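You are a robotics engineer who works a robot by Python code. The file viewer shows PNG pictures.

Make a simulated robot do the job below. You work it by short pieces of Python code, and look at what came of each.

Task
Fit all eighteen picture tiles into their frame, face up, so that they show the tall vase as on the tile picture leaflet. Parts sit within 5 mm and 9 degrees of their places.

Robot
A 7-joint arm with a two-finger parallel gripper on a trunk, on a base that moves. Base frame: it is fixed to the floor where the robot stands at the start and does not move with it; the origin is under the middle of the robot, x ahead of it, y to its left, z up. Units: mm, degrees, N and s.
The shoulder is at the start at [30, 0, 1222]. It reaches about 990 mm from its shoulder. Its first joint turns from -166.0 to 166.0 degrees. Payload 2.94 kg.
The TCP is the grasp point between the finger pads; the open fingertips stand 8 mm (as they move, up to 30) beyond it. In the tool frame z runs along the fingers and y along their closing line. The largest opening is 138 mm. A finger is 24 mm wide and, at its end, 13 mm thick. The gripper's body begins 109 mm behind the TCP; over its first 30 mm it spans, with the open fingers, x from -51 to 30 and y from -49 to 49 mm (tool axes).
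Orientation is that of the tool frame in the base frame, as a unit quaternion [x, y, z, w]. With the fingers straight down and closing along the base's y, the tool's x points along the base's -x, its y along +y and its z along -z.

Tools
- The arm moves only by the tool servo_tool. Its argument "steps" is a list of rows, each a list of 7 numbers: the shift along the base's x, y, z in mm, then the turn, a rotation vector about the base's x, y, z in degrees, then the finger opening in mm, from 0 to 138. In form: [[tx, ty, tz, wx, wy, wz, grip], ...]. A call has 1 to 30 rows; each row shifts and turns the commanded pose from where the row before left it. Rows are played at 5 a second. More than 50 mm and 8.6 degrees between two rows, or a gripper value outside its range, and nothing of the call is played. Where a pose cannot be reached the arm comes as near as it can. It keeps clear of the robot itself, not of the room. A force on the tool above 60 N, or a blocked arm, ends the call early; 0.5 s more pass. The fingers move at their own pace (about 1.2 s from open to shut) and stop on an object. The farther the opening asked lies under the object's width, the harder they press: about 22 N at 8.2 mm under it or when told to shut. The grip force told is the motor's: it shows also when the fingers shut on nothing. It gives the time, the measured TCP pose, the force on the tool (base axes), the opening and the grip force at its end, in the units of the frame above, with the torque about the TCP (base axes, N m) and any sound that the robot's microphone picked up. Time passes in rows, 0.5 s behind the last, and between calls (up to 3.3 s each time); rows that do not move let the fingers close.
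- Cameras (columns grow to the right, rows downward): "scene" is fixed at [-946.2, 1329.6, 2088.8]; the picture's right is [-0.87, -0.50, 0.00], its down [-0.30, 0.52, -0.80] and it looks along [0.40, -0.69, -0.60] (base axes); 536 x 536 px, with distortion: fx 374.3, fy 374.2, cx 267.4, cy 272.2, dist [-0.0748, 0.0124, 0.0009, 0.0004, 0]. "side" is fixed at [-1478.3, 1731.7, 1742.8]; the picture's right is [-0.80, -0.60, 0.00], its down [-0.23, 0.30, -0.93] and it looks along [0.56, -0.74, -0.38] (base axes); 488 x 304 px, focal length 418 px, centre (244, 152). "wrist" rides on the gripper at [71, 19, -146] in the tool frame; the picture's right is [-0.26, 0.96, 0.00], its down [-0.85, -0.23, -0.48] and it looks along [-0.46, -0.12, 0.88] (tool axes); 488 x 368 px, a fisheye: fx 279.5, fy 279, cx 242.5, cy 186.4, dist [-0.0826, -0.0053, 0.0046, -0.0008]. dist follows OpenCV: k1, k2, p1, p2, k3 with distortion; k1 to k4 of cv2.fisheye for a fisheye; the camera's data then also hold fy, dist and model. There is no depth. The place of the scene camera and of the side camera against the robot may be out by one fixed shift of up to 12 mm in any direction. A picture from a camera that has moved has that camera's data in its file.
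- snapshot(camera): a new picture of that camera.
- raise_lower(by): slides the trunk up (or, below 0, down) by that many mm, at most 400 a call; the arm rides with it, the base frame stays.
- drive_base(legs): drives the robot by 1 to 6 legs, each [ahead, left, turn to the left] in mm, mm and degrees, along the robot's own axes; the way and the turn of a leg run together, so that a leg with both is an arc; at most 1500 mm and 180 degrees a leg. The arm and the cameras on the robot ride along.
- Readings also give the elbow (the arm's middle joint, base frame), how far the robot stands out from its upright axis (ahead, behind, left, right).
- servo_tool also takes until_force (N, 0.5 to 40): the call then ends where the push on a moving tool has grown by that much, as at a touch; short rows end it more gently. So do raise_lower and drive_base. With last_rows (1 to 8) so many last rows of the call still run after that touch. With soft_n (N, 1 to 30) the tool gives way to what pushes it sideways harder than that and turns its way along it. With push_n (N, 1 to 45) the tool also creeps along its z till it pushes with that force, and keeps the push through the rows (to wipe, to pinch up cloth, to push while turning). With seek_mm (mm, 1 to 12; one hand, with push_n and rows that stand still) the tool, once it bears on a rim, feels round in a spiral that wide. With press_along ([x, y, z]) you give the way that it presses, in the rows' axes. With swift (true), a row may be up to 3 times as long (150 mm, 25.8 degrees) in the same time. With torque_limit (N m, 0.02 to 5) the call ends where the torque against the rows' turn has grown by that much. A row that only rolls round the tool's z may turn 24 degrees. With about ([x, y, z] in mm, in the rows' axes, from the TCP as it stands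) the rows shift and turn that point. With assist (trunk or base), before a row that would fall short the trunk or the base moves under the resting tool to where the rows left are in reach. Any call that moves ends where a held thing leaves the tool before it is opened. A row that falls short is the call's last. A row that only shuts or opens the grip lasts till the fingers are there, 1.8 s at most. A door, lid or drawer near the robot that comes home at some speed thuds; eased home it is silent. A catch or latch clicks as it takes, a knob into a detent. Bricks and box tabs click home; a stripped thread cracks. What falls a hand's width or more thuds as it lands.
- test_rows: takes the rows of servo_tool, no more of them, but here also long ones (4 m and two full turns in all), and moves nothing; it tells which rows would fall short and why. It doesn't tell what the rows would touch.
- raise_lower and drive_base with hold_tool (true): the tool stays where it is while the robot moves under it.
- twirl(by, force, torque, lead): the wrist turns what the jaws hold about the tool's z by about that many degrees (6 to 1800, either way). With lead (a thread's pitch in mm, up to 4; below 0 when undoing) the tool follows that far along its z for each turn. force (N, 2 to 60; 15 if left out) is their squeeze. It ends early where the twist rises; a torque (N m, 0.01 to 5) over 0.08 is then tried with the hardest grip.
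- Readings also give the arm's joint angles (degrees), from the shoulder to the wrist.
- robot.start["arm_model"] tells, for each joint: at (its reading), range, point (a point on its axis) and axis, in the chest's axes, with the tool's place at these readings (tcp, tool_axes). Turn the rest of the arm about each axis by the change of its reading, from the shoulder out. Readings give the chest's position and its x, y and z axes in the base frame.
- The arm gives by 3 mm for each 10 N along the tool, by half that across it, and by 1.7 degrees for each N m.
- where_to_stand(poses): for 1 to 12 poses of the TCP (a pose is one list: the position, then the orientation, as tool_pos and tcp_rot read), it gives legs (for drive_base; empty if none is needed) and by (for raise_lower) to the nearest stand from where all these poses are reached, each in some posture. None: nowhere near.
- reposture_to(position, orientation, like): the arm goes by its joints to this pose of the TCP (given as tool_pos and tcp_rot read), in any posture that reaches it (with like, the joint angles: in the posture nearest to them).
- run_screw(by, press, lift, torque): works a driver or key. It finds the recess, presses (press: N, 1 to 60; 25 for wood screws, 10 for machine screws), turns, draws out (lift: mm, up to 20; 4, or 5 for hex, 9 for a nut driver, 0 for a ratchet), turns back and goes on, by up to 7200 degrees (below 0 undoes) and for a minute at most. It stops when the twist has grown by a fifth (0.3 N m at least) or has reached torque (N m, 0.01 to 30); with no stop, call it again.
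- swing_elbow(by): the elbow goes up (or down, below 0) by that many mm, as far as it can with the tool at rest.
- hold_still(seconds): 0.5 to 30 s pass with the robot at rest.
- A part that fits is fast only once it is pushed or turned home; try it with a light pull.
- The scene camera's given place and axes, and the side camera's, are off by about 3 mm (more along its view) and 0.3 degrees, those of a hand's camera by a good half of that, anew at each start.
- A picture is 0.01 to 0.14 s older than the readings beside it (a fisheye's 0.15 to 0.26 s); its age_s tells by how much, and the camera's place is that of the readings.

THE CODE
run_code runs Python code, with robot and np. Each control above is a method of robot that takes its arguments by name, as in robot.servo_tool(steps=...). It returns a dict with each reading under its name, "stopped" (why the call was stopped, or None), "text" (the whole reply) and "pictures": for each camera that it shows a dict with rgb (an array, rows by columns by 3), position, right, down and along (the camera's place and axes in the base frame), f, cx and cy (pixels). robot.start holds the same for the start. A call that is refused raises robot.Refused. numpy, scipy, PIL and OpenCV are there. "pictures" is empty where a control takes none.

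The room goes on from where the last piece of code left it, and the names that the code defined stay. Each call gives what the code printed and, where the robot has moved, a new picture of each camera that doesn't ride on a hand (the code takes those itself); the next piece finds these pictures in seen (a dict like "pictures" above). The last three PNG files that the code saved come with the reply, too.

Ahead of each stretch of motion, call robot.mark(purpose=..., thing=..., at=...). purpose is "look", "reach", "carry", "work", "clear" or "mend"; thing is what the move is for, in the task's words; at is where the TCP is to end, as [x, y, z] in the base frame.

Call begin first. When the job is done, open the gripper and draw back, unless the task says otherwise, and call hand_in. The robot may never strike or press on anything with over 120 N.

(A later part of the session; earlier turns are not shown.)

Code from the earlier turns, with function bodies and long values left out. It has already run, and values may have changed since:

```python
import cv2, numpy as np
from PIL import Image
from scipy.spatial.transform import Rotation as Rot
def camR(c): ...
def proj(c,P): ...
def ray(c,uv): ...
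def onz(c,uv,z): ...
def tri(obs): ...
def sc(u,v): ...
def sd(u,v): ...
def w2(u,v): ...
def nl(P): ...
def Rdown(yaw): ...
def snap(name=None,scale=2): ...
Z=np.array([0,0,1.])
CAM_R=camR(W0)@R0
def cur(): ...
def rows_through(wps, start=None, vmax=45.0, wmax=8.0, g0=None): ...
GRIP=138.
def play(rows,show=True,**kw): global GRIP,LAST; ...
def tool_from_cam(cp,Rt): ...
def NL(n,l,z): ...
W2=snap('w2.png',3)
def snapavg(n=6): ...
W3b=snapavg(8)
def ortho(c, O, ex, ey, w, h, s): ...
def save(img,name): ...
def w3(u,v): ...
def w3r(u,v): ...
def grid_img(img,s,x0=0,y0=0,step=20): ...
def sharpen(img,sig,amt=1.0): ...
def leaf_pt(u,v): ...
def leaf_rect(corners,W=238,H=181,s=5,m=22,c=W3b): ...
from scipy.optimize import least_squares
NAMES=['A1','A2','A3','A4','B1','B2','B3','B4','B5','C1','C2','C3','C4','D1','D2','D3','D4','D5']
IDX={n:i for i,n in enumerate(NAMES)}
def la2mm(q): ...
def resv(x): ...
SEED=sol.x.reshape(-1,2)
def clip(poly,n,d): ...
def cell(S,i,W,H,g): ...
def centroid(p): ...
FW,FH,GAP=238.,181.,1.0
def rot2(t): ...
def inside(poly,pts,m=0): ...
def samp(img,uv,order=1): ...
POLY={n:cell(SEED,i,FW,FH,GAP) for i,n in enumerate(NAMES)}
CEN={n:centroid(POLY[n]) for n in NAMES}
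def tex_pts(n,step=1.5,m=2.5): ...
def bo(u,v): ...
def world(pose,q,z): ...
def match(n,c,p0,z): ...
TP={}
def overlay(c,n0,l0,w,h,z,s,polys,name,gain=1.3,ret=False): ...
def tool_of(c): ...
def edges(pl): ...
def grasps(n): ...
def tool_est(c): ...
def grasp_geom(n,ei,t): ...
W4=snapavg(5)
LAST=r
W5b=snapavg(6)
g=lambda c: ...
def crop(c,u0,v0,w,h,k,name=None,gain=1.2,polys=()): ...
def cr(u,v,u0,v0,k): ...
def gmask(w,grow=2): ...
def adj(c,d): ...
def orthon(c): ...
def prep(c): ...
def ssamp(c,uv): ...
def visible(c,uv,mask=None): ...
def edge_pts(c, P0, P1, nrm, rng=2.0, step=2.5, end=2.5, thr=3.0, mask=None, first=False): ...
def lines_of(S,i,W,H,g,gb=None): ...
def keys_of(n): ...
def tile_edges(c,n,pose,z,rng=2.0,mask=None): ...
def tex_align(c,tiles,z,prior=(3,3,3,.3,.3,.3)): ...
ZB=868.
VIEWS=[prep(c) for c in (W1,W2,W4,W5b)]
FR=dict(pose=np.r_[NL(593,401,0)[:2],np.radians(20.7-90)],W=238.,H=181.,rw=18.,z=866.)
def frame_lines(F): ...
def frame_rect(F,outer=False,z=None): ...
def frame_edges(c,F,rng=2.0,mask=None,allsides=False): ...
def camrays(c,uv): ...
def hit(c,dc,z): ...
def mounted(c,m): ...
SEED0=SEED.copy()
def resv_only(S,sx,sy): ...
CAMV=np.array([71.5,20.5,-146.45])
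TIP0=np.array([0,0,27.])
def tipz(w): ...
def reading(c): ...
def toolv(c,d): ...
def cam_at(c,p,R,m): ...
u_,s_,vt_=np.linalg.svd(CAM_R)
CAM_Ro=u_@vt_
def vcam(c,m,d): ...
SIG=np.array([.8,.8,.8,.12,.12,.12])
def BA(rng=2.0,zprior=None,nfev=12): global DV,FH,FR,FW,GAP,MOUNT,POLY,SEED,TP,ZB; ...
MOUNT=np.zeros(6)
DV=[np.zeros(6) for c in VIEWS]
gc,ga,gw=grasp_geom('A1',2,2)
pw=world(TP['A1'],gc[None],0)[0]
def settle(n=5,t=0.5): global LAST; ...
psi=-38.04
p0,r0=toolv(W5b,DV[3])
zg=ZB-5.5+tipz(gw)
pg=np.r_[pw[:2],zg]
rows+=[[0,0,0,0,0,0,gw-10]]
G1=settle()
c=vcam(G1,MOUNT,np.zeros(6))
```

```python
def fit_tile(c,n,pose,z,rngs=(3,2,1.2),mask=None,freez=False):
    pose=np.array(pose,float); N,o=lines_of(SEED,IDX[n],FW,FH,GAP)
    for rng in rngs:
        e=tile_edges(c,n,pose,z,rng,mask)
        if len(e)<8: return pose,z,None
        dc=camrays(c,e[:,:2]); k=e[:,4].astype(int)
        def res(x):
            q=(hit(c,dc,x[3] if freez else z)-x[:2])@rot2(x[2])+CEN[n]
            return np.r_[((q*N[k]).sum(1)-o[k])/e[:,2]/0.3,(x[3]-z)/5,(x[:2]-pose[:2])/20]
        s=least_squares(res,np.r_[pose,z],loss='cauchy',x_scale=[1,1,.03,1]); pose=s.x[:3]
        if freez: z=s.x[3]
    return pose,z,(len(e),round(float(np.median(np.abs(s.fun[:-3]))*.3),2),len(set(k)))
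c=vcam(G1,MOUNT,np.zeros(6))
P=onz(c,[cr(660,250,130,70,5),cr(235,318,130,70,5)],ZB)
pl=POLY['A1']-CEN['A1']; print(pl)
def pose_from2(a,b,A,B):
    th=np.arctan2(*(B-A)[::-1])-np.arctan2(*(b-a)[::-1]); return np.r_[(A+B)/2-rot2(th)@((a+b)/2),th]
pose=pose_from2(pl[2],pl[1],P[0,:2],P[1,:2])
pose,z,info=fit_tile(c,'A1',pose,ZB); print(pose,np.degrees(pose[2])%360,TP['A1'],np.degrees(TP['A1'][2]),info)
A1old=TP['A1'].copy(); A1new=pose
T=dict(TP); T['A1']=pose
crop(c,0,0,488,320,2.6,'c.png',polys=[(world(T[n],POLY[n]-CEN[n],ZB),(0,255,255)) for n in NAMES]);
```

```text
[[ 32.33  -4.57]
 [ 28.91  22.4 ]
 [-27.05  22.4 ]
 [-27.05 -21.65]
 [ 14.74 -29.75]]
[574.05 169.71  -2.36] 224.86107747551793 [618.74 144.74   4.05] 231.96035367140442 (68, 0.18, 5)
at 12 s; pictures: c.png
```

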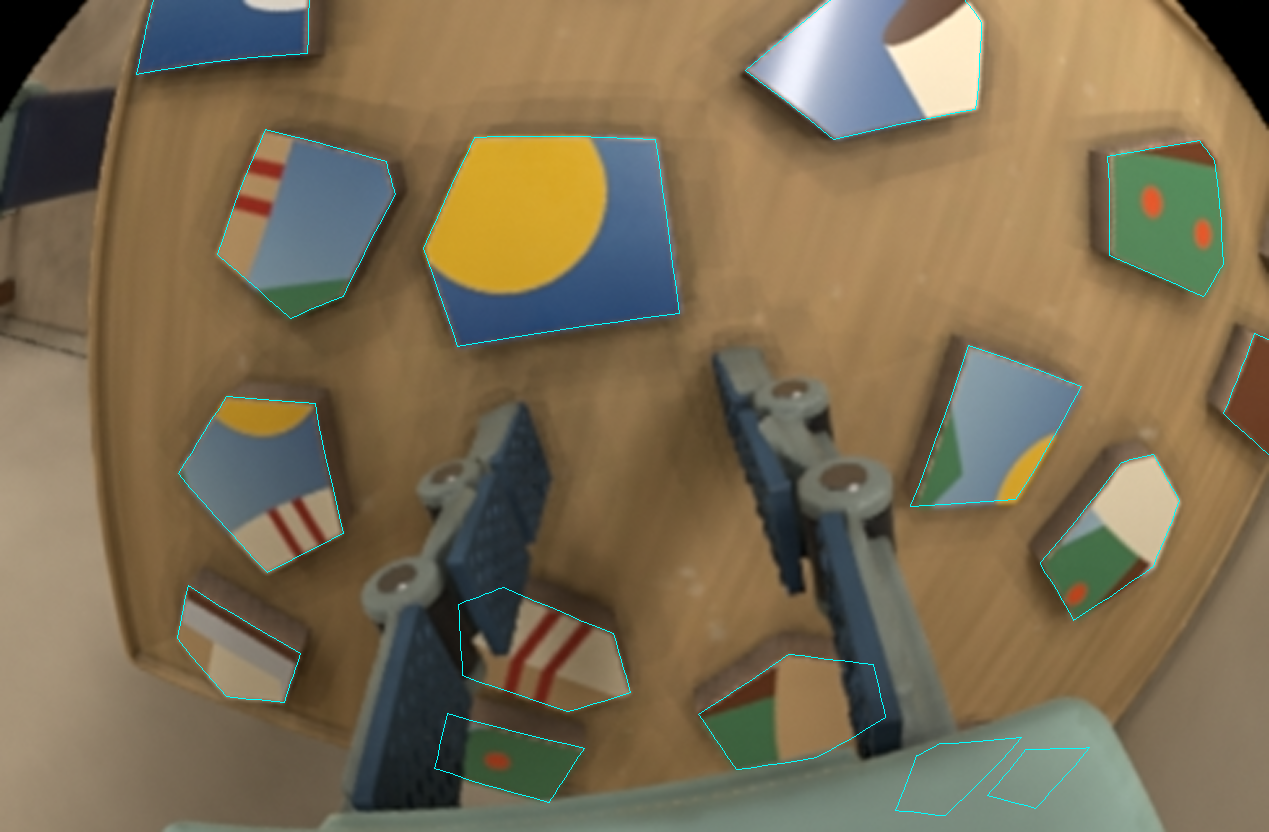

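```python
G1['on_board']=[n for n in NAMES if n!='A1']; VIEWS.append(G1); DV.append(np.zeros(6))
for rng in (2,1.2): o_=BA(rng)
print(MOUNT); print(np.array(DV))
c=vcam(G1,MOUNT,DV[4]); pose,z,info=fit_tile(c,'A1',A1new,ZB); print(pose,info, fit_tile(c,'A1',A1new,ZB,freez=True))
BOARD={n:TP[n].copy() for n in NAMES}; BOARD['A1']=pose
print(toolv(G1,DV[4])[0],(toolv(G1,DV[4])[1]*Rdown(-38.04).inv()).as_rotvec(degrees=True))
for q,y in [((355,425),-24.6),((408,575),-24.6),((722,333),24.6)]:
    cc=cam_at(G1,np.zeros(3),Rot.identity(),MOUNT); d=ray(cc,cr(*q,130,70,5))[0]; t=(y-cc['position'][1])/d[1]; print(q,cc['position']+t*d,tipz(49.2))
crop(G1,170,120,150,110,8,'c.png',gain=1.6);
```

```text
pts 3347 mad px 0.121 W,H,gap,z [233.81 177.16   0.63 868.04] +- [1.25 1.06 0.13 1.08] frame [422.53 572.83  -1.21 236.19 179.58  17.91 869.58] 20.81 +- [1.1  1.21 0.   0.91 0.83 0.68 1.32]
pts 3342 mad px 0.121 W,H,gap,z [233.83 177.17   0.63 868.03] +- [1.25 1.06 0.12 1.08] frame [422.54 572.84  -1.21 236.24 179.66  17.86 869.63] 20.81 +- [1.1  1.21 0.   0.91 0.83 0.68 1.32]
[ 0.52  0.   -0.01 -0.13 -0.17  0.12]
[[-0.92 -0.52  1.02  0.   -0.03  0.04]
 [ 0.75 -2.43 -0.85 -0.21  0.27  0.12]
 [-0.33  0.24 -0.27  0.18 -0.3  -0.03]
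 [ 0.09  0.93  0.49  0.03 -0.01 -0.05]
 [ 0.1   0.09 -0.45 -0.04 -0.01 -0.  ]]
[574.67 170.14  -2.36] (68, 0.12, 5) (array([574.67, 170.13,  -2.36]), np.float64(867.9910704944434), (68, 0.12, 5))
[616.9  141.89 892.25] [0.2  0.03 0.22]
(355, 425) [ 13.12 -24.6   24.86] 29.15801414299286
(408, 575) [-10.09 -24.6   24.25] 29.15801414299286
(722, 333) [21.38 24.6   0.22] 29.15801414299286
at 12 s; pictures: c.png
```

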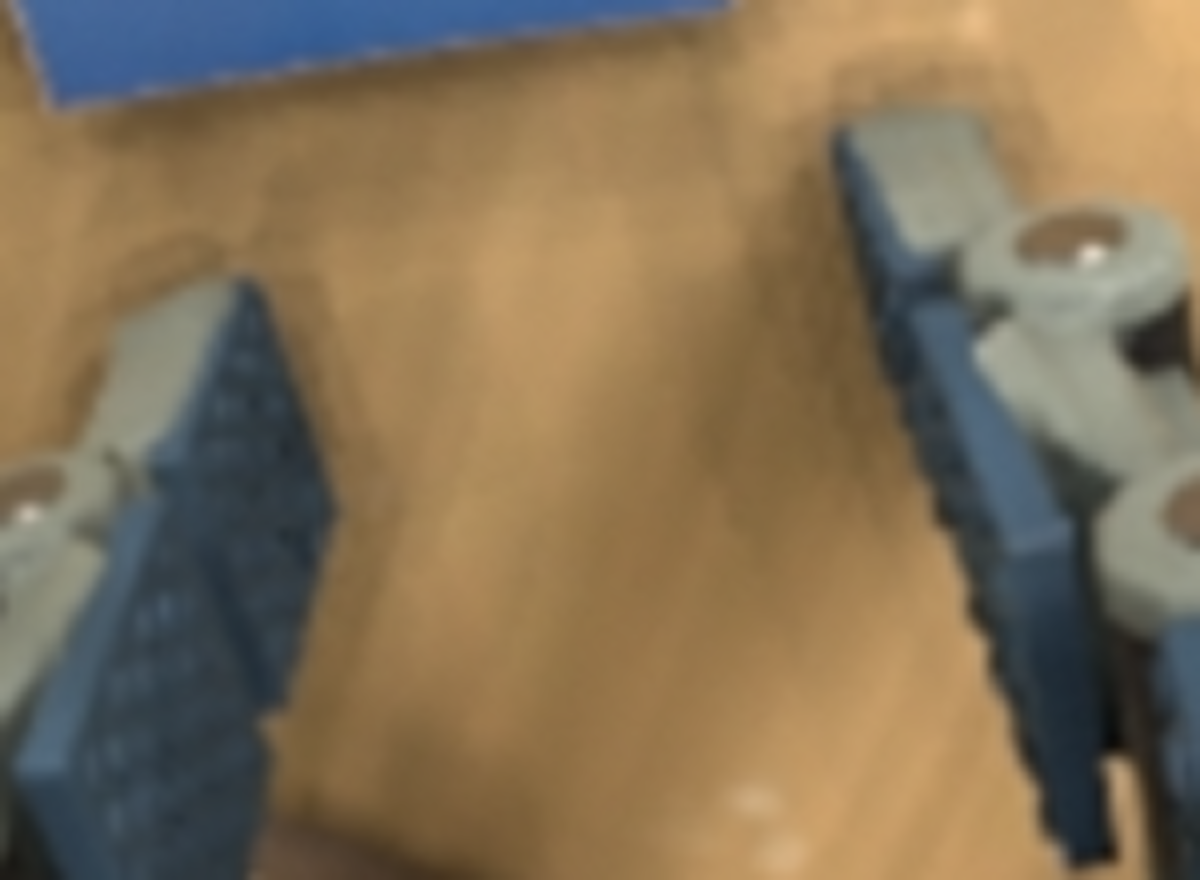

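```python
boxes=[(W3b,120,175),(W3b,335,120),(W5b,160,155),(W5b,280,120),(G1,185,145),(G1,262,122)]
sheet=Image.new('RGB',(3*450,2*540))
for i,(c,u0,v0) in enumerate(boxes):
    im=crop(c,u0,v0,45,54,10,gain=1.7); sheet.paste(im,((i//2)*450,(i%2)*540))
sheet.save('c.png')
```

```text
at 12 s; pictures: c.png
```

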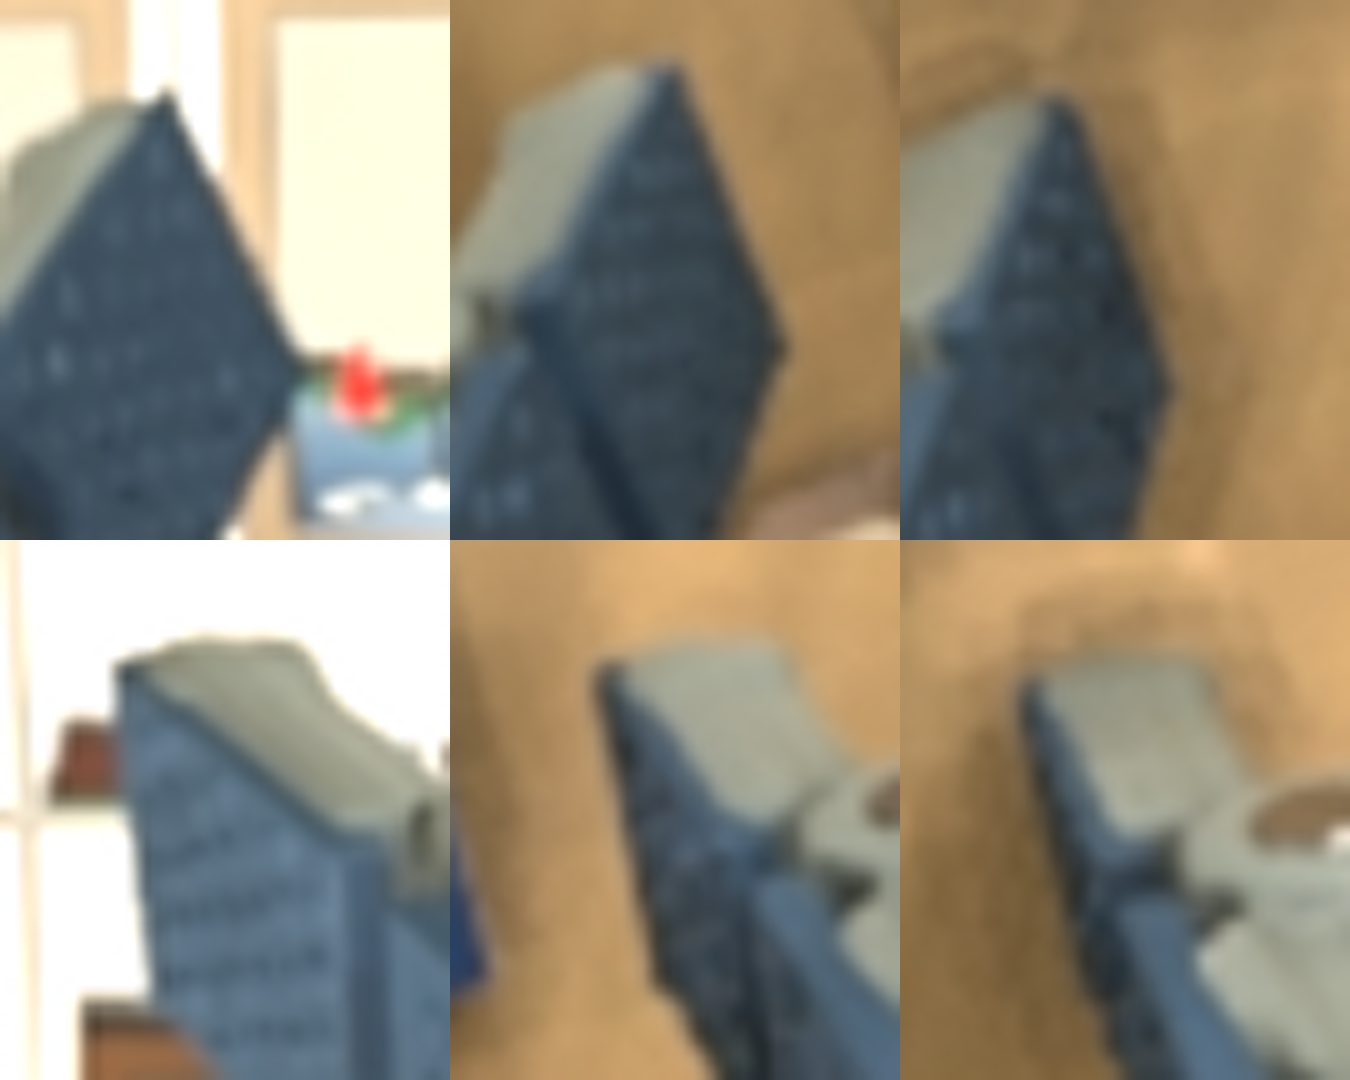

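```python
FO=[(0,-1,1,cr(170,88,120,175,10)),(0,-1,-1,cr(305,380,120,175,10)),(0,1,1,cr(115,662-540,335,120,10)),(0,1,-1,cr(155,990-540,335,120,10)),
(1,-1,1,cr(678-450,62,160,155,10)),(1,-1,-1,cr(790-450,350,160,155,10)),(1,1,1,cr(592-450,665-540,280,120,10)),(1,1,-1,cr(652-450,975-540,280,120,10)),
(2,-1,1,cr(1068-900,92,185,145,10)),(2,-1,-1,cr(1175-900,390,185,145,10)),(2,1,1,cr(1018-900,682-540,262,122,10))]
ws=[138.3,77.7,49.2]
def resf(x):
    cc=cam_at(G1,np.zeros(3),Rot.identity(),MOUNT); cc['position']=cc['position']+[x[0],x[1],0]
    r=[proj(cc,[sx*x[2],sy*(ws[i]+x[3])/2,x[4+i]])[0]-uv for i,sy,sx,uv in FO]
    return np.concatenate(r)/0.3
s=least_squares(resf,[0,0,12,0,8,25,29]); print(s.x,np.sqrt(np.diag(np.linalg.inv(s.jac.T@s.jac))),s.fun*.3)
print(cam_at(G1,np.zeros(3),Rot.identity(),MOUNT)['position'])
```

```text
[ 0.26  0.14 11.75  0.72  8.62 27.9  29.84] [0.31 0.1  0.08 0.4  0.58 0.79 0.87] [-0.08  0.64  0.19 -0.13 -0.21 -0.58 -0.25  0.33 -0.22 -0.16 -0.18 -0.33  0.22 -0.18  0.67  0.1   0.3   0.43  0.08 -0.2  -0.45  0.08]
[  72.47   20.26 -146.3 ]
at 12 s; pictures: none, as the robot has not moved
```

```python
CAMV=np.array([71.5,20.5,-146.45])+[0.78,0.14,0]; MOUNT[:3]=0
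def tipz(w):
    h=w/2-23.8; return 29.5-(57-np.sqrt(57**2-min(h*h,56**2)))
print([round(tipz(w),1) for w in (40,50,60,70,77.7,138.3)])
def localize(c0,objs,frame=False,d0=None,rngs=(2.5,1.5,1.2),sig=None,mask=None):
    # objs: {name:(pose,z)}; returns the tool's offset from its reading
    d=np.zeros(6) if d0 is None else np.array(d0,float); sig=SIG if sig is None else sig
    LN={n:lines_of(SEED,IDX[n],FW,FH,GAP) for n in objs}; NF,oF=frame_lines(FR)
    for rng in rngs:
        c=vcam(c0,MOUNT,d); obs=[]
        for n,(pose,z) in objs.items():
            e=tile_edges(c,n,pose,z,rng,mask)
            if len(e)>3: k=e[:,4].astype(int); obs.append((pose,z,CEN[n],LN[n][0][k],LN[n][1][k],camrays(c,e[:,:2]),e[:,2]))
        if frame:
            e=frame_edges(c,FR,rng,mask)
            if len(e)>3: k=e[:,4].astype(int); obs.append((FR['pose'],FR['z'],np.zeros(2),NF[k],oF[k],camrays(c,e[:,:2]),e[:,2]))
        def res(x):
            cc=vcam(c0,MOUNT,x); r=np.concatenate([((((hit(cc,dc,z)-p[:2])@rot2(p[2])+ce)*N).sum(1)-o)/mm/0.3 for p,z,ce,N,o,dc,mm in obs])
            return np.r_[np.sign(r)*np.sqrt(np.log1p(r*r))*0.7,x/sig]
        s=least_squares(res,d); d=s.x
    return d,(len(s.fun)-6,round(float(np.median(np.sqrt(np.expm1((s.fun[:-6]/.7)**2))))*.3,2))
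for rng in (1.5,1.2): o_=BA(rng)
print(MOUNT); print(np.array(DV))
c=vcam(G1,MOUNT,DV[4]); BOARD={n:TP[n].copy() for n in NAMES}; BOARD['A1']=fit_tile(c,'A1',A1new,ZB)[0]
CMD=list(toolv(G1,DV[4]))
def go(wps,extra=(),show=True,**kw):
    global CMD
    rows=rows_through(wps,start=tuple(CMD))+list(extra)
    r=play(rows,show=show,**kw)
    p,R=CMD
    for w in rows: p=p+np.array(w[:3]); R=Rot.from_rotvec(w[3:6],degrees=True)*R
    CMD=[p,R]
    if show: print('   aim',p,'off',np.array(r['tool_pos'])-p,(Rot.from_quat(r['tcp_rot'])*R.inv()).as_rotvec(degrees=True))
    return r
def still(g): return [0.,0.,0.,0.,0.,0.,float(g)]
gc,ga,gw=grasp_geom('A1',1,-10); pw=world(BOARD['A1'],gc[None],0)[0]; psi=(np.degrees(ga+BOARD['A1'][2])-90)%180
pg=np.r_[pw[:2],ZB-8+tipz(gw)]; print(pg,psi,gw)
robot.mark(purpose='mend',thing='sun tile (top row, left)',at=[float(x) for x in pg])
g0=GRIP
r=go([(CMD[0]+Z*14,CMD[1],g0),(pg+Z*20,Rdown(psi),68),(pg+Z*6,Rdown(psi),68),(pg,Rdown(psi),68)],extra=[still(68)])
G2=settle(); d,info=localize(G2,{n:(BOARD[n],ZB) for n in NAMES}); print(d,info,'vision off',toolv(G2,d)[0]-CMD[0],(toolv(G2,d)[1]*CMD[1].inv()).as_rotvec(degrees=True))
crop(vcam(G2,MOUNT,d),130,70,230,180,4,'c.png',polys=[(world(BOARD[n],POLY[n]-CEN[n],ZB),(0,255,255)) for n in ['A1']]);
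```

```text
[np.float64(29.4), np.float64(29.5), np.float64(29.2), np.float64(28.4), np.float64(27.5), np.float64(7.0)]
pts 3346 mad px 0.121 W,H,gap,z [233.65 177.04   0.63 868.19] +- [1.25 1.06 0.12 1.08] frame [421.83 572.79  -1.21 236.1  179.52  17.84 869.78] 20.85 +- [1.1  1.21 0.   0.91 0.83 0.68 1.32]
pts 3342 mad px 0.121 W,H,gap,z [233.7  177.06   0.63 868.16] +- [1.25 1.06 0.12 1.08] frame [421.84 572.8   -1.21 236.02 179.48  17.9  869.74] 20.85 +- [1.1  1.21 0.   0.91 0.83 0.68 1.32]
[ 0.39 -0.02 -0.01 -0.13 -0.16  0.09]
[[-0.61 -0.15  0.89  0.01 -0.03  0.04]
 [ 0.68 -2.19 -0.89 -0.2   0.26  0.13]
 [-0.28  0.44 -0.18  0.19 -0.3  -0.03]
 [ 0.03  0.77  0.49  0.03 -0.01 -0.05]
 [ 0.06 -0.05 -0.42 -0.04 -0.01 -0.  ]]
[564.32 166.27 889.62] 44.96101905497193 52.06881907757089
t 15.3 pos [563.1, 164.7, 889.6] q [-0.383, 0.924, 0.002, 0.0] F [0.4, 0.2, 0.0] w 67.8 gf 0.1 J [23.2, 41.0, 11.5, 118.2, -19.4, 22.5, -22.6] stopped None
   aim [564.32 166.27 889.62] off [-1.22 -1.57 -0.02] [0.21 0.09 0.07]
[-0.1   1.43 -1.15 -0.07 -0.04 -0.02] (566, 0.17) vision off [-1.32 -0.14 -1.06] [ 0.19  0.07 -0.03]
at 16 s; pictures: scene, side, c.png
```

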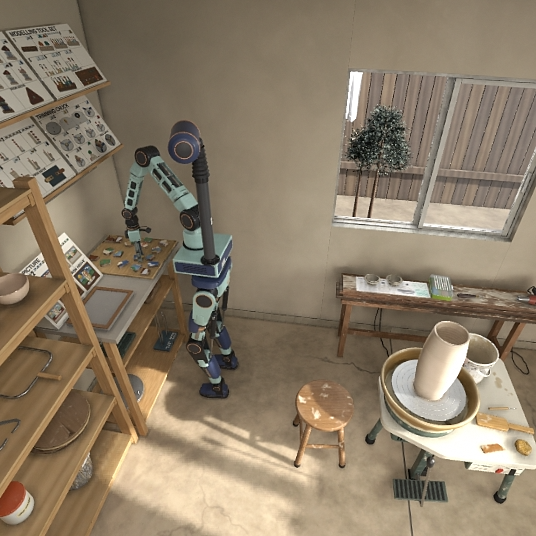

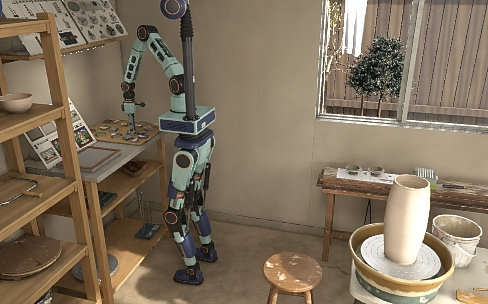

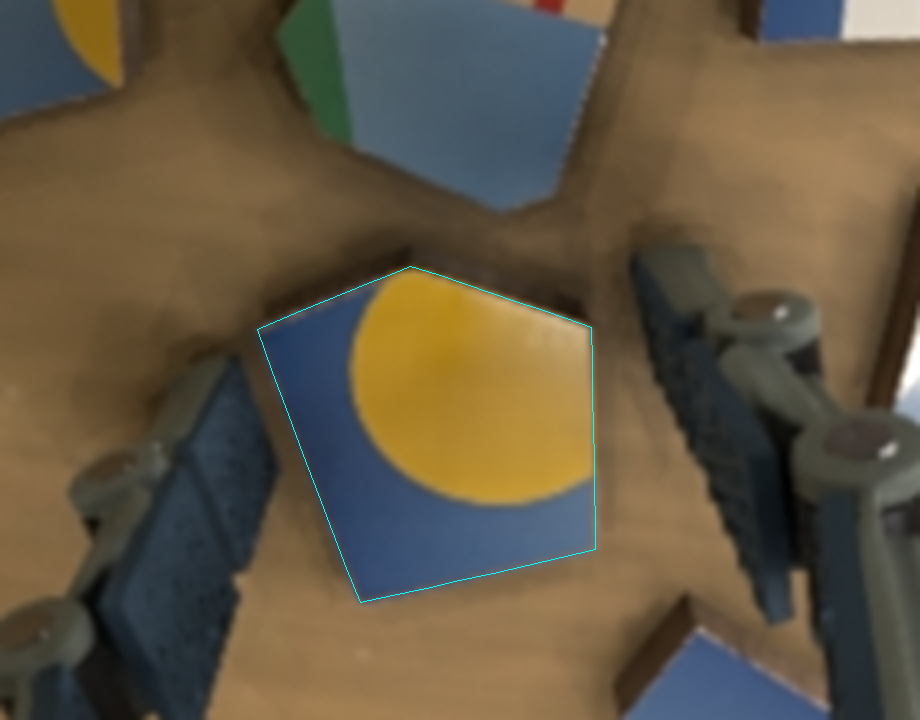

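```python
r=go([],extra=[still(gw-4.5)])
G3=settle(); print(LAST['width'],LAST['grip_force'],LAST['mean force'],LAST['ft_torque'])
objs={n:(BOARD[n],ZB) for n in NAMES if n!='A1'}
d,info=localize(G3,objs); c=vcam(G3,MOUNT,d); print(d,info)
pose,z,info=fit_tile(c,'A1',BOARD['A1'],ZB,mask=gmask(LAST['width'],0),freez=True); print(pose-BOARD['A1'],z,info)
crop(c,130,70,230,180,4,'c.png',polys=[(world(pose,POLY['A1']-CEN['A1'],z),(0,255,255))]);
```

```text
t 16.9 pos [563.2, 164.6, 889.8] q [-0.383, 0.924, 0.002, 0.0] F [-0.1, 0.3, 0.7] w 52.5 gf 10.5 J [23.2, 40.9, 11.5, 118.2, -19.3, 22.5, -22.6] stopped None
   aim [564.32 166.27 889.62] off [-1.12 -1.67  0.18] [0.21 0.09 0.07]
52.5 10.0 [0.47, -0.3, -0.13] [-0.03, 0.02, -0.03]
[-0.11  1.41 -1.16 -0.08 -0.04 -0.04] (512, 0.19)
[-0.34  0.68 -0.01] 868.1889507250419 (57, 0.08, 5)
at 17 s; pictures: scene, side, c.png
```

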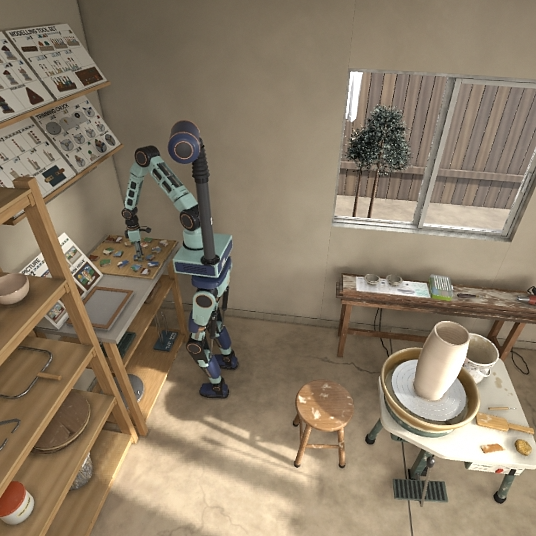

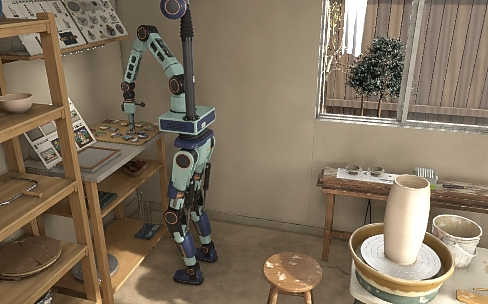

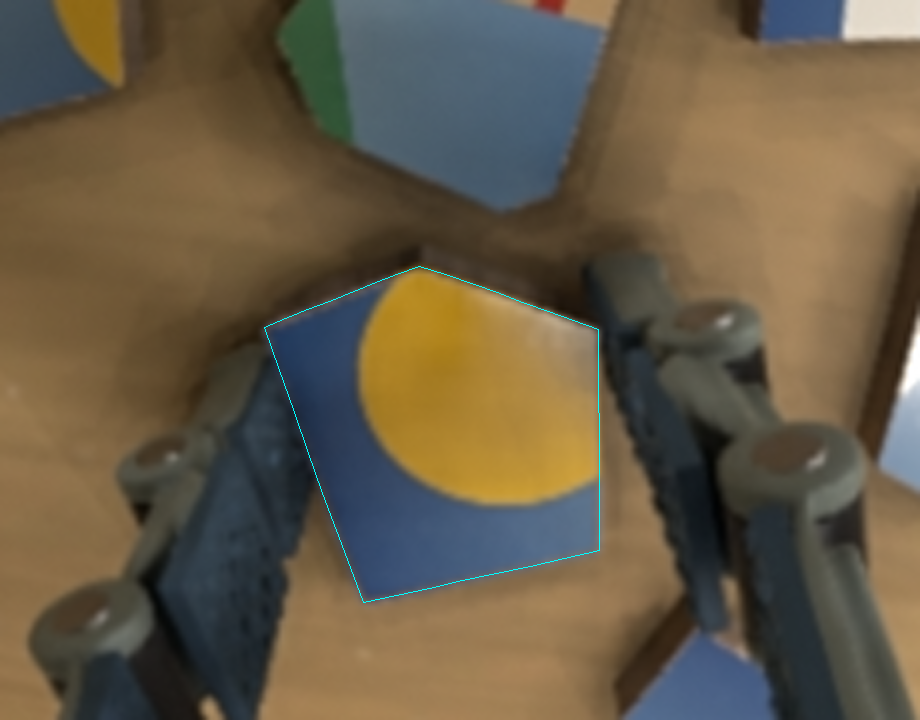

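```python
def tileT(pose,z): return np.r_[pose[:2],z],Rot.from_euler('z',pose[2])
def inhand(tp,tR,pose,z):
    p,R=tileT(pose,z); return tR.inv().apply(p-tp),tR.inv()*R
def tool_for(HAND,pose,z):
    p,R=tileT(pose,z); tR=R*HAND[1].inv(); return p-tR.apply(HAND[0]),tR
def slot(n,off=(0,0),dth=0.):
    return np.r_[world(FR['pose'],(CEN[n]+off)[None],0)[0,:2],FR['pose'][2]+np.radians(dth)]
def flow(p1,R1,g1,zc,up=(9,17),down=(),gshift=(0.15,0.7),ramp=2.0,vmax=47.,wmax=8.3):
    # rise, sweep over on an eased arc, come down; returns waypoints, one per row
    p0,R0_=CMD; g0=GRIP; wps=[]; z=p0[2]
    for u in up: z+=u; wps.append((np.r_[p0[:2],z],R0_,g0,60))
    z1=p1[2]+sum(down); dw=(R1*R0_.inv()).as_rotvec(degrees=True) if isinstance(R1,Rot) else None
    if dw is None: dw=np.array(R1[1],float); R1=R1[0]
    D=np.linalg.norm(p1[:2]-p0[:2]); A=np.linalg.norm(dw)
    for N in range(2,60):
        k=np.arange(N)+.5; w=np.minimum(1,np.minimum(k/ramp,(N-k)/(ramp+.5))); s=np.cumsum(w)/w.sum()
        zz=z+(z1-z)*s+max(0,zc-(z+z1)/2)*np.sin(np.pi*np.arange(1,N+1)/N)**0.8
        st=np.hypot(D*w/w.sum(),np.diff(np.r_[z,zz]))
        if st.max()<=vmax and (A*w/w.sum()).max()<=wmax: break
    zz=np.nan_to_num(zz,nan=z1); zz[-1]=z1
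    kg=int(N*gshift[0])
    for i in range(N):
        wps.append((np.r_[p0[:2]+(p1[:2]-p0[:2])*s[i],zz[i]],Rot.from_rotvec(dw*s[i],degrees=True)*R0_,g1 if i>=kg else g0,60))
    z=z1
    for u in down: z-=u; wps.append((np.r_[p1[:2],z],R1,g1,60))
    return wps
def rows_through(wps,start=None,vmax=45.,wmax=8.45,g0=None):
    p0,r0=start if start else cur(); rows=[]
    for w in wps:
        p1,r1,g1=w[:3]; v=min(w[3],49.5) if len(w)>3 else vmax
        p1=np.asarray(p1,float); dw=(r1*r0.inv()).as_rotvec(degrees=True)
        n=int(max(1,np.ceil(np.linalg.norm(p1-p0)/v-1e-9),np.ceil(np.linalg.norm(dw)/wmax)))
        for i in range(n): rows.append([*map(float,(p1-p0)/n),*map(float,dw/n),float(g1)])
        p0,r0=p1,r1
    return rows
tp,tR=toolv(G3,d); HAND=inhand(tp,tR,pose,ZB); print(HAND[0],HAND[1].as_rotvec(degrees=True))
def level(R):
    x=R.apply([1,0,0]); return Rdown(np.degrees(np.arctan2(-x[1],-x[0])))
ph,Rh=tool_for(HAND,slot('A1',(1,-1)),FR['z']+7+14); Rh=level(Rh); print(ph,nl(ph),Rh.as_quat())
wps=flow(ph,Rh,GRIP,940,down=(7,))
rows=rows_through(wps,start=tuple(CMD)); print(len(rows),robot.test_rows(steps=rows)['text'])
robot.mark(purpose='carry',thing='sun tile (top row, left)',at=[float(x) for x in ph])
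r=go(wps)
H1=settle(); print(LAST['width'],LAST['grip_force'],LAST['mean force'])
d,info=localize(H1,{},frame=True,rngs=(4,2.5,1.5)); c=vcam(H1,MOUNT,d); print(d,info)
tp,tR=toolv(H1,d)
def held_poly(n,tp,tR,HAND): 
    q=POLY[n]-CEN[n]; return tp+tR.apply(HAND[0]+HAND[1].apply(np.c_[q,np.zeros(len(q))]))
crop(c,0,0,488,320,2.8,'c.png',gain=1.4,polys=[(held_poly('A1',tp,tR,HAND),(0,255,255)),(frame_rect(FR),(255,255,0)),(frame_rect(FR,1),(255,255,0))]);
```

```text
[-11.27  -4.03  20.48] [-179.82   -1.01    0.12]
[451.36 666.8  911.22] [648.05 477.88] [-0.83  0.56  0.    0.  ]
code31:18: RuntimeWarning: invalid value encountered in power
  zz=z+(z1-z)*s+max(0,zc-(z+z1)/2)*np.sin(np.pi*np.arange(1,N+1)/N)**0.8
17 every row is in reach
t 21.4 pos [451.5, 665.9, 912.3] q [0.827, -0.562, -0.001, -0.001] F [0.0, 0.5, -0.9] w 52.5 gf 10.1 J [-25.1, 63.0, 30.1, 69.7, -32.6, 55.4, -32.8] stopped None
   aim [451.36 666.8  911.22] off [ 0.14 -0.9   1.08] [0.16 0.03 0.11]
52.5 11.0 [0.07, -0.17, -0.72]
[ 0.53  0.91 -0.97  0.07 -0.07 -0.09] (82, 0.09)
at 22 s; pictures: scene, side, c.png
```

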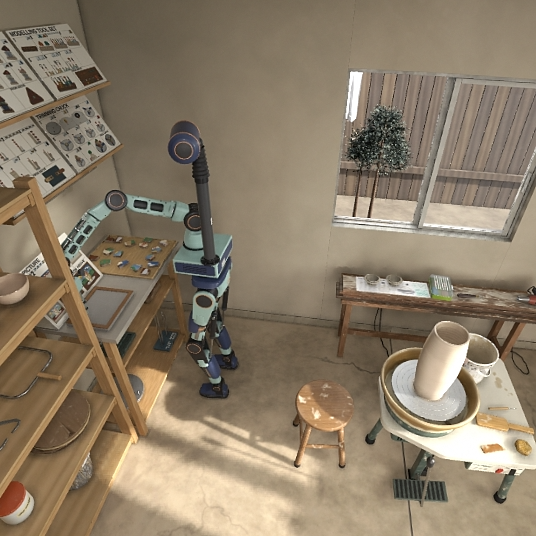

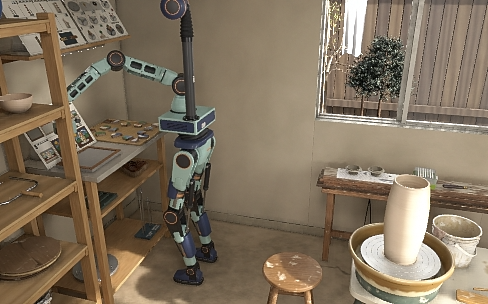

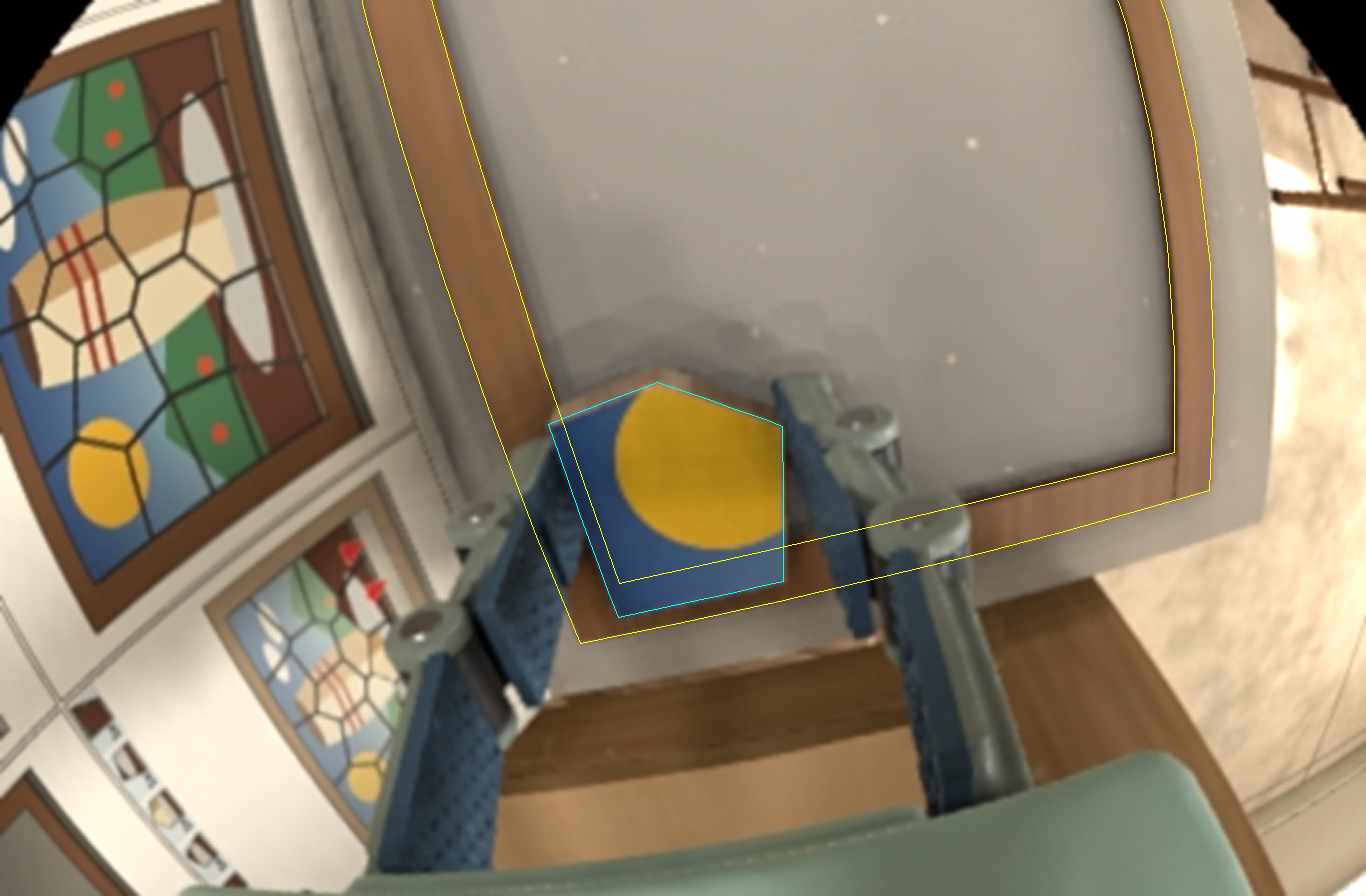

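```python
def held_mask(c,n,tp,tR,HAND,th=14.5,grow=3):
    P=held_poly(n,tp,tR,HAND); Q=np.r_[P,P-Z*th]
    Qd=np.concatenate([Q,(Q+np.r_[np.roll(P,1,0),np.roll(P,1,0)-Z*th])/2])
    m=np.zeros((368,488),np.uint8); cv2.fillConvexPoly(m,cv2.convexHull(proj(c,Qd).round().astype(np.int32)),1)
    return cv2.dilate(m,np.ones((2*grow+1,2*grow+1),np.uint8))
H1['mask']=H1['mask']|held_mask(c,'A1',tp,tR,HAND); H1['on_board']=[]
G3['on_board']=[n for n in NAMES if n!='A1']
VIEWS+= [G3,H1]; DV+=[localize(G3,objs)[0],d]
for rng in (1.5,1.2): o_=BA(rng)
print(MOUNT); print(np.array(DV))
c=vcam(H1,MOUNT,DV[-1]); c2=vcam(W2,MOUNT,DV[1]); c4=vcam(W4,MOUNT,DV[2])
def blob(c,uv,r=3):
    g=cv2.GaussianBlur(c['rgb'].astype(np.float32).mean(2),(0,0),0.8); g=g-cv2.medianBlur(c['rgb'].astype(np.float32).mean(2).astype(np.uint8),9)
    u,v=np.round(uv).astype(int); w=g[v-r:v+r+1,u-r:u+r+1]; i,j=np.unravel_index(w.argmax(),w.shape); u,v=u-r+j,v-r+i
    w=np.maximum(g[v-2:v+3,u-2:u+3]-0.35*g[v,u],0); yy,xx=np.mgrid[-2:3,-2:3]; return np.array([u+(w*xx).sum()/w.sum(),v+(w*yy).sum()/w.sum()])
for q in [(800,192),(965,243),(912,377),(693,238),(855,358),(929,478)]:
    a=blob(c2,w3(*q)); P=onz(c2,a,862)[0]; b=blob(c,proj(c,P)[0],4); print(tri([(c2,a),(c,b)]))
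sheet=Image.new('RGB',(1400,700)); sheet.paste(crop(c,330,120,115,85,6,gain=1.4),(0,0)); sheet.paste(crop(c,130,60,115,115,6,gain=1.4),(700,0)); sheet.save('c.png')
```

```text
pts 3968 mad px 0.126 W,H,gap,z [233.7  177.18   0.66 868.75] +- [1.1  0.94 0.12 0.9 ] frame [421.64 572.08  -1.21 236.04 179.47  17.87 870.32] 20.92 +- [0.63 0.67 0.   0.66 0.61 0.5  1.  ]
pts 3969 mad px 0.126 W,H,gap,z [233.65 177.13   0.65 868.74] +- [1.1  0.94 0.12 0.9 ] frame [421.65 572.08  -1.21 235.99 179.43  17.89 870.32] 20.92 +- [0.63 0.67 0.   0.66 0.61 0.5  0.99]
[ 0.17 -0.1  -0.02 -0.11 -0.14  0.05]
[[-0.53 -0.67  1.05  0.05 -0.06  0.07]
 [ 0.35 -2.91 -0.42 -0.19  0.28  0.15]
 [-0.48  0.06  0.22  0.22 -0.32 -0.01]
 [ 0.09  0.56  0.93  0.05 -0.02 -0.02]
 [ 0.1  -0.25  0.    0.02 -0.02  0.03]
 [-0.13  0.92 -0.71 -0.04 -0.04 -0.  ]
 [ 0.19  0.11 -0.55  0.04 -0.04 -0.06]]
(array([386.62, 576.94, 866.78]), [array([ 0.2, -0. ]), array([-0.1, -0.2])])
(array([381.51, 636.81, 866.48]), [array([0.1, 0. ]), array([-0. , -0.1])])
(array([435.18, 637.95, 866.14]), [array([0.3, 0.1]), array([-0. , -0.4])])
(array([414.26, 548.34, 866.73]), [array([ 0.1, -0. ]), array([-0.1, -0.2])])
(array([436.35, 615.59, 866.06]), [array([0.1, 0. ]), array([-0. , -0.2])])
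(array([475.11, 667.7 , 849.45]), [array([0.8, 0.4]), array([ 0.1, -1.3])])
at 22 s; pictures: c.png
```

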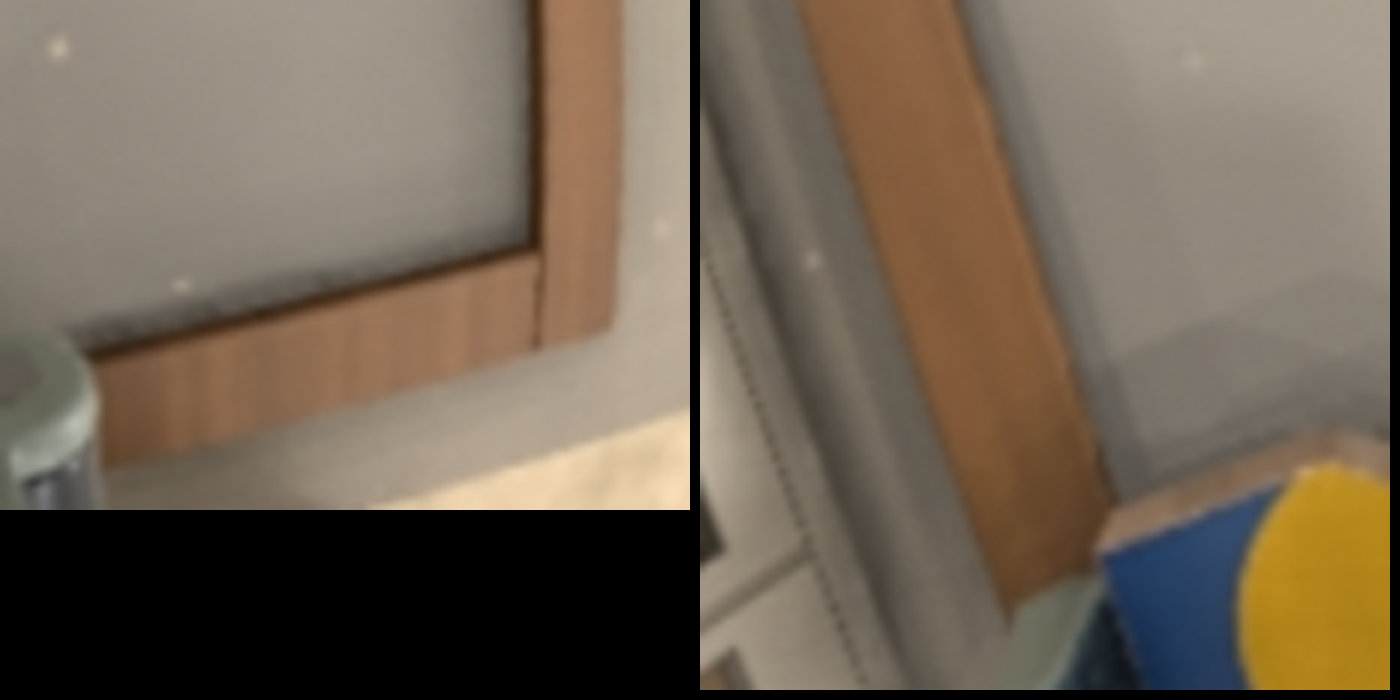

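```python
ZFLOOR=866.4; TH=13.8
def inframe(n,pose):
    q=(pose[:2]-FR['pose'][:2])@rot2(FR['pose'][2])-CEN[n]
    return np.r_[q,(np.degrees(pose[2]-FR['pose'][2])+180)%360-180]
def held_pose(tp,tR,HAND):
    p=tp+tR.apply(HAND[0]); x=(tR*HAND[1]).apply([1,0,0]); return np.r_[p[:2],np.arctan2(x[1],x[0])],p[2]
def fit_held(c0,d,n,HAND,rngs=(2,1.2,1.0),sig=(3,3,.4,.5,.5,3)):
    # refine the tile's pose in the hand (all six, with priors)
    tp,tR=toolv(c0,d); c=vcam(c0,MOUNT,d); mask=gmask(c0['width'],0); N,o=lines_of(SEED,IDX[n],FW,FH,GAP); ks=keys_of(n)
    x=np.zeros(6); mk=lambda x:(HAND[0]+x[:3],Rot.from_rotvec(x[3:],degrees=True)*HAND[1])
    for rng in rngs:
        H=mk(x); P=held_poly(n,tp,tR,H); t,nr,L=edges(P[:,:2]); E=[]
        for i in range(len(P)):
            uv,res_,gm=edge_pts(c,P[i],P[(i+1)%len(P)],np.r_[nr[i],0],rng,step=1.5,end=2,mask=mask)
            if len(uv): E.append(np.c_[uv,res_,np.full(len(uv),ks[i])])
        E=np.concatenate(E); k=E[:,3].astype(int); dr_=tR.inv().apply(ray(c,E[:,:2])); cp=tR.inv().apply(c['position']-tp)
        def res(x):
            H=mk(x); o_=H[1].inv().apply(cp-H[0]); dd=H[1].inv().apply(dr_); q=o_[:2]+dd[:,:2]*(-o_[2]/dd[:,2])[:,None]+CEN[n]
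            r=((q*N[k]).sum(1)-o[k])/E[:,2]/0.3
            return np.r_[np.sign(r)*np.sqrt(np.log1p(r*r))*0.5,x/np.array(sig)]
        s=least_squares(res,x); x=s.x
    return mk(x),x,(len(E),len(set(k)),round(float(np.median(np.sqrt(np.expm1((s.fun[:-6]/.5)**2))))*.3,2))
tp,tR=toolv(G3,DV[-2]); pose,z,info=fit_tile(vcam(G3,MOUNT,DV[-2]),'A1',pose,ZB,mask=gmask(52.5,0)); HAND=inhand(tp,tR,pose,ZB)
H_,x,info=fit_held(H1,DV[-1],'A1',HAND); print('change in hand',x,info,'loose',fit_held(H1,DV[-1],'A1',HAND,sig=(3,3,3,3,3,3))[1])
tp,tR=toolv(H1,DV[-1]); hp,hz=held_pose(tp,tR,H_); print('tile in frame',inframe('A1',hp),hz,'tool-cmd',tp-CMD[0],(tR*CMD[1].inv()).as_rotvec(degrees=True))
e=frame_edges(c,FR,1.2,allsides=True); N,o=frame_lines(FR); k=e[:,4].astype(int)
rr=(((hit(c,camrays(c,e[:,:2]),FR['z'])-FR['pose'][:2])@rot2(FR['pose'][2]))*N[k]).sum(1)-o[k]
print({int(j):(int((k==j).sum()),round(float(np.median(rr[k==j])),2)) for j in set(k)})
def correction(n,tp,tR,H,off,ztop,dth=0):
    # new commanded pose that takes the held tile to its slot
    hp,hz=held_pose(tp,tR,H); goal=slot(n,off,dth); da=(goal[2]-hp[2]+np.pi)%(2*np.pi)-np.pi; Rz=Rot.from_euler('z',da)
    newtp=np.r_[goal[:2],ztop]-Rz.apply(np.r_[hp[:2],hz]-tp)
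    return CMD[0]+(newtp-tp),Rz*CMD[1]
p1,R1=correction('A1',tp,tR,H_,(0.2,-0.2),ZFLOOR+TH+2.0); print(p1-CMD[0])
robot.mark(purpose='carry',thing='sun tile (top row, left)',at=[float(x) for x in p1])
r=go([(np.r_[p1[:2],CMD[0][2]-3],R1,GRIP),(p1,R1,GRIP,2.5)],until_force=3)
HAND=H_
def look_held(n,objs={},HAND_=None):
    c0=settle(); tp,tR=reading(c0); H=HAND if HAND_ is None else HAND_
    c0['mask']=c0['mask']|held_mask(vcam(c0,MOUNT,np.zeros(6)),n,tp,tR,H); c0['on_board']=[]
    d,info=localize(c0,objs,frame=True,rngs=(3,2,1.2)); H_,x,info2=fit_held(c0,d,n,H); tp,tR=toolv(c0,d); hp,hz=held_pose(tp,tR,H_)
    print(n,'loc',d,info,'| hand change',x,info2,'\n   tile in frame',inframe(n,hp),'top z',round(hz,2),'tool-cmd',tp-CMD[0],(tR*CMD[1].inv()).as_rotvec(degrees=True),'F',LAST['mean force'],'w',LAST['width'])
    return c0,d,tp,tR,H_
H2,d,tp,tR,H_=look_held('A1')
```

```text
change in hand [-0.36  0.04 -0.08  0.16  0.12 -0.45] (99, 5, 0.17) loose [-0.09  0.09 -0.7   0.47  0.59 -0.59]
tile in frame [ 0.76 -0.31  0.38] 891.6016356810262 tool-cmd [ 0.43 -0.79  0.63] [0.17 0.07 0.03]
{0: (11, 0.36), 2: (22, -0.22), 3: (27, 0.89), 4: (27, -0.04), 6: (24, 0.02), 7: (31, 0.03)}
[-0.18  0.56 -9.4 ]
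t 23.0 pos [451.2, 668.2, 903.0] q [0.825, -0.565, -0.001, -0.001] F [-0.9, 0.1, -0.1] w 52.5 gf 10.0 J [-25.6, 64.0, 29.7, 69.1, -32.7, 54.9, -32.3] stopped None
   aim [451.18 667.35 901.81] off [0.02 0.85 1.19] [0.16 0.03 0.08]
A1 loc [ 0.15 -0.54  0.05 -0.02 -0.01 -0.04] (81, 0.08) | hand change [ 0.09 -0.04 -0.09  0.24  0.05  0.33] (98, 5, 0.16) 
   tile in frame [-0.76 -0.14 -0.4 ] top z 882.69 tool-cmd [0.07 0.21 1.03] [ 0.14  0.09 -0.04] F [0.24, 0.0, -1.11] w 52.5
at 23 s; pictures: scene, side
```

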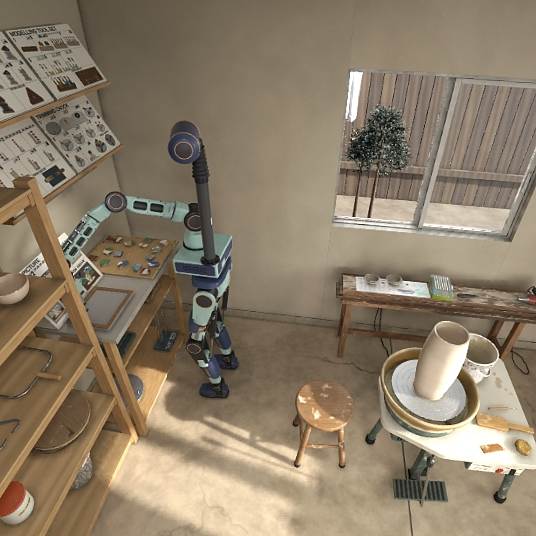

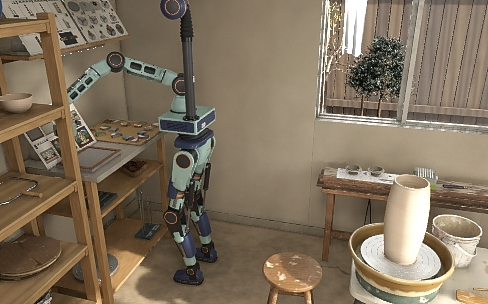

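```python
HAND=H_
p1,R1=correction('A1',tp,tR,H_,(-0.6,0.6),ZFLOOR+TH-2.0); print(p1-CMD[0])
robot.mark(purpose='carry',thing='sun tile (top row, left)',at=[float(x) for x in p1])
cmd_before=list(CMD)
r=go([(np.r_[p1[:2],CMD[0][2]-0.8],R1,GRIP),(p1,R1,GRIP,0.7)],until_force=2.5); print(r['text'])
H3,d,tp,tR,H_=look_held('A1')
```

```text
[ 0.84  0.12 -4.49]
t 24.5 pos [451.2, 666.3, 901.9] q [0.826, -0.564, 0.0, -0.002] F [0.4, -0.2, 0.5] w 52.5 gf 10.2 J [-25.5, 63.8, 29.6, 69.5, -32.9, 54.6, -32.5] stopped stopped in row 3: the force on the tool changed by as much as was asked; the commanded pose now lies on the row's line, as far along as the tool got
   aim [452.02 667.47 897.33] off [-0.82 -1.17  4.57] [ 0.19 -0.13 -0.16]
clock: 24.5
tool_pos: [451.2, 666.3, 901.9]
tcp_rot: [0.826, -0.564, 0.0, -0.002]
ft_force: [0.4, -0.2, 0.5]
ft_torque: [0.0, -0.03, -0.03]
width: 52.5
grip_force: 10.2
joint angles: [-25.5, 63.8, 29.6, 69.5, -32.9, 54.6, -32.5]
elbow: [375.6, 371.7, 1354.1]
joints allow a turn about the tool's z of: [250.0, -150.0]
trunk travel left (down, up): [-441.0, 13.0]
robot x, y, heading: [119.7, 114.1, 18.8]
stands out: [543.0, 283.0, 465.0, 283.0]
chest position: [118.0, 115.4, 1220.2]
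chest axes: [[0.9459, 0.3245, 0.0001], [-0.3245, 0.9459, 0.0], [-0.0001, 0.0, 1.0]]
stopped in row 3: the force on the tool changed by as much as was asked; the commanded pose now lies on the row's line, as far along as the tool got
A1 loc [ 0.35  0.27  0.81  0.02 -0.02  0.02] (83, 0.06) | hand change [ 0.07  0.01 -0.11  0.17  0.02 -0.05] (98, 5, 0.19) 
   tile in frame [ 0.58 -0.14 -0.05] top z 882.56 tool-cmd [-0.26 -1.1   5.28] [ 0.16 -0.02 -0.14] F [-0.1, 0.52, -0.05] w 52.5
at 25 s; pictures: scene, side
```

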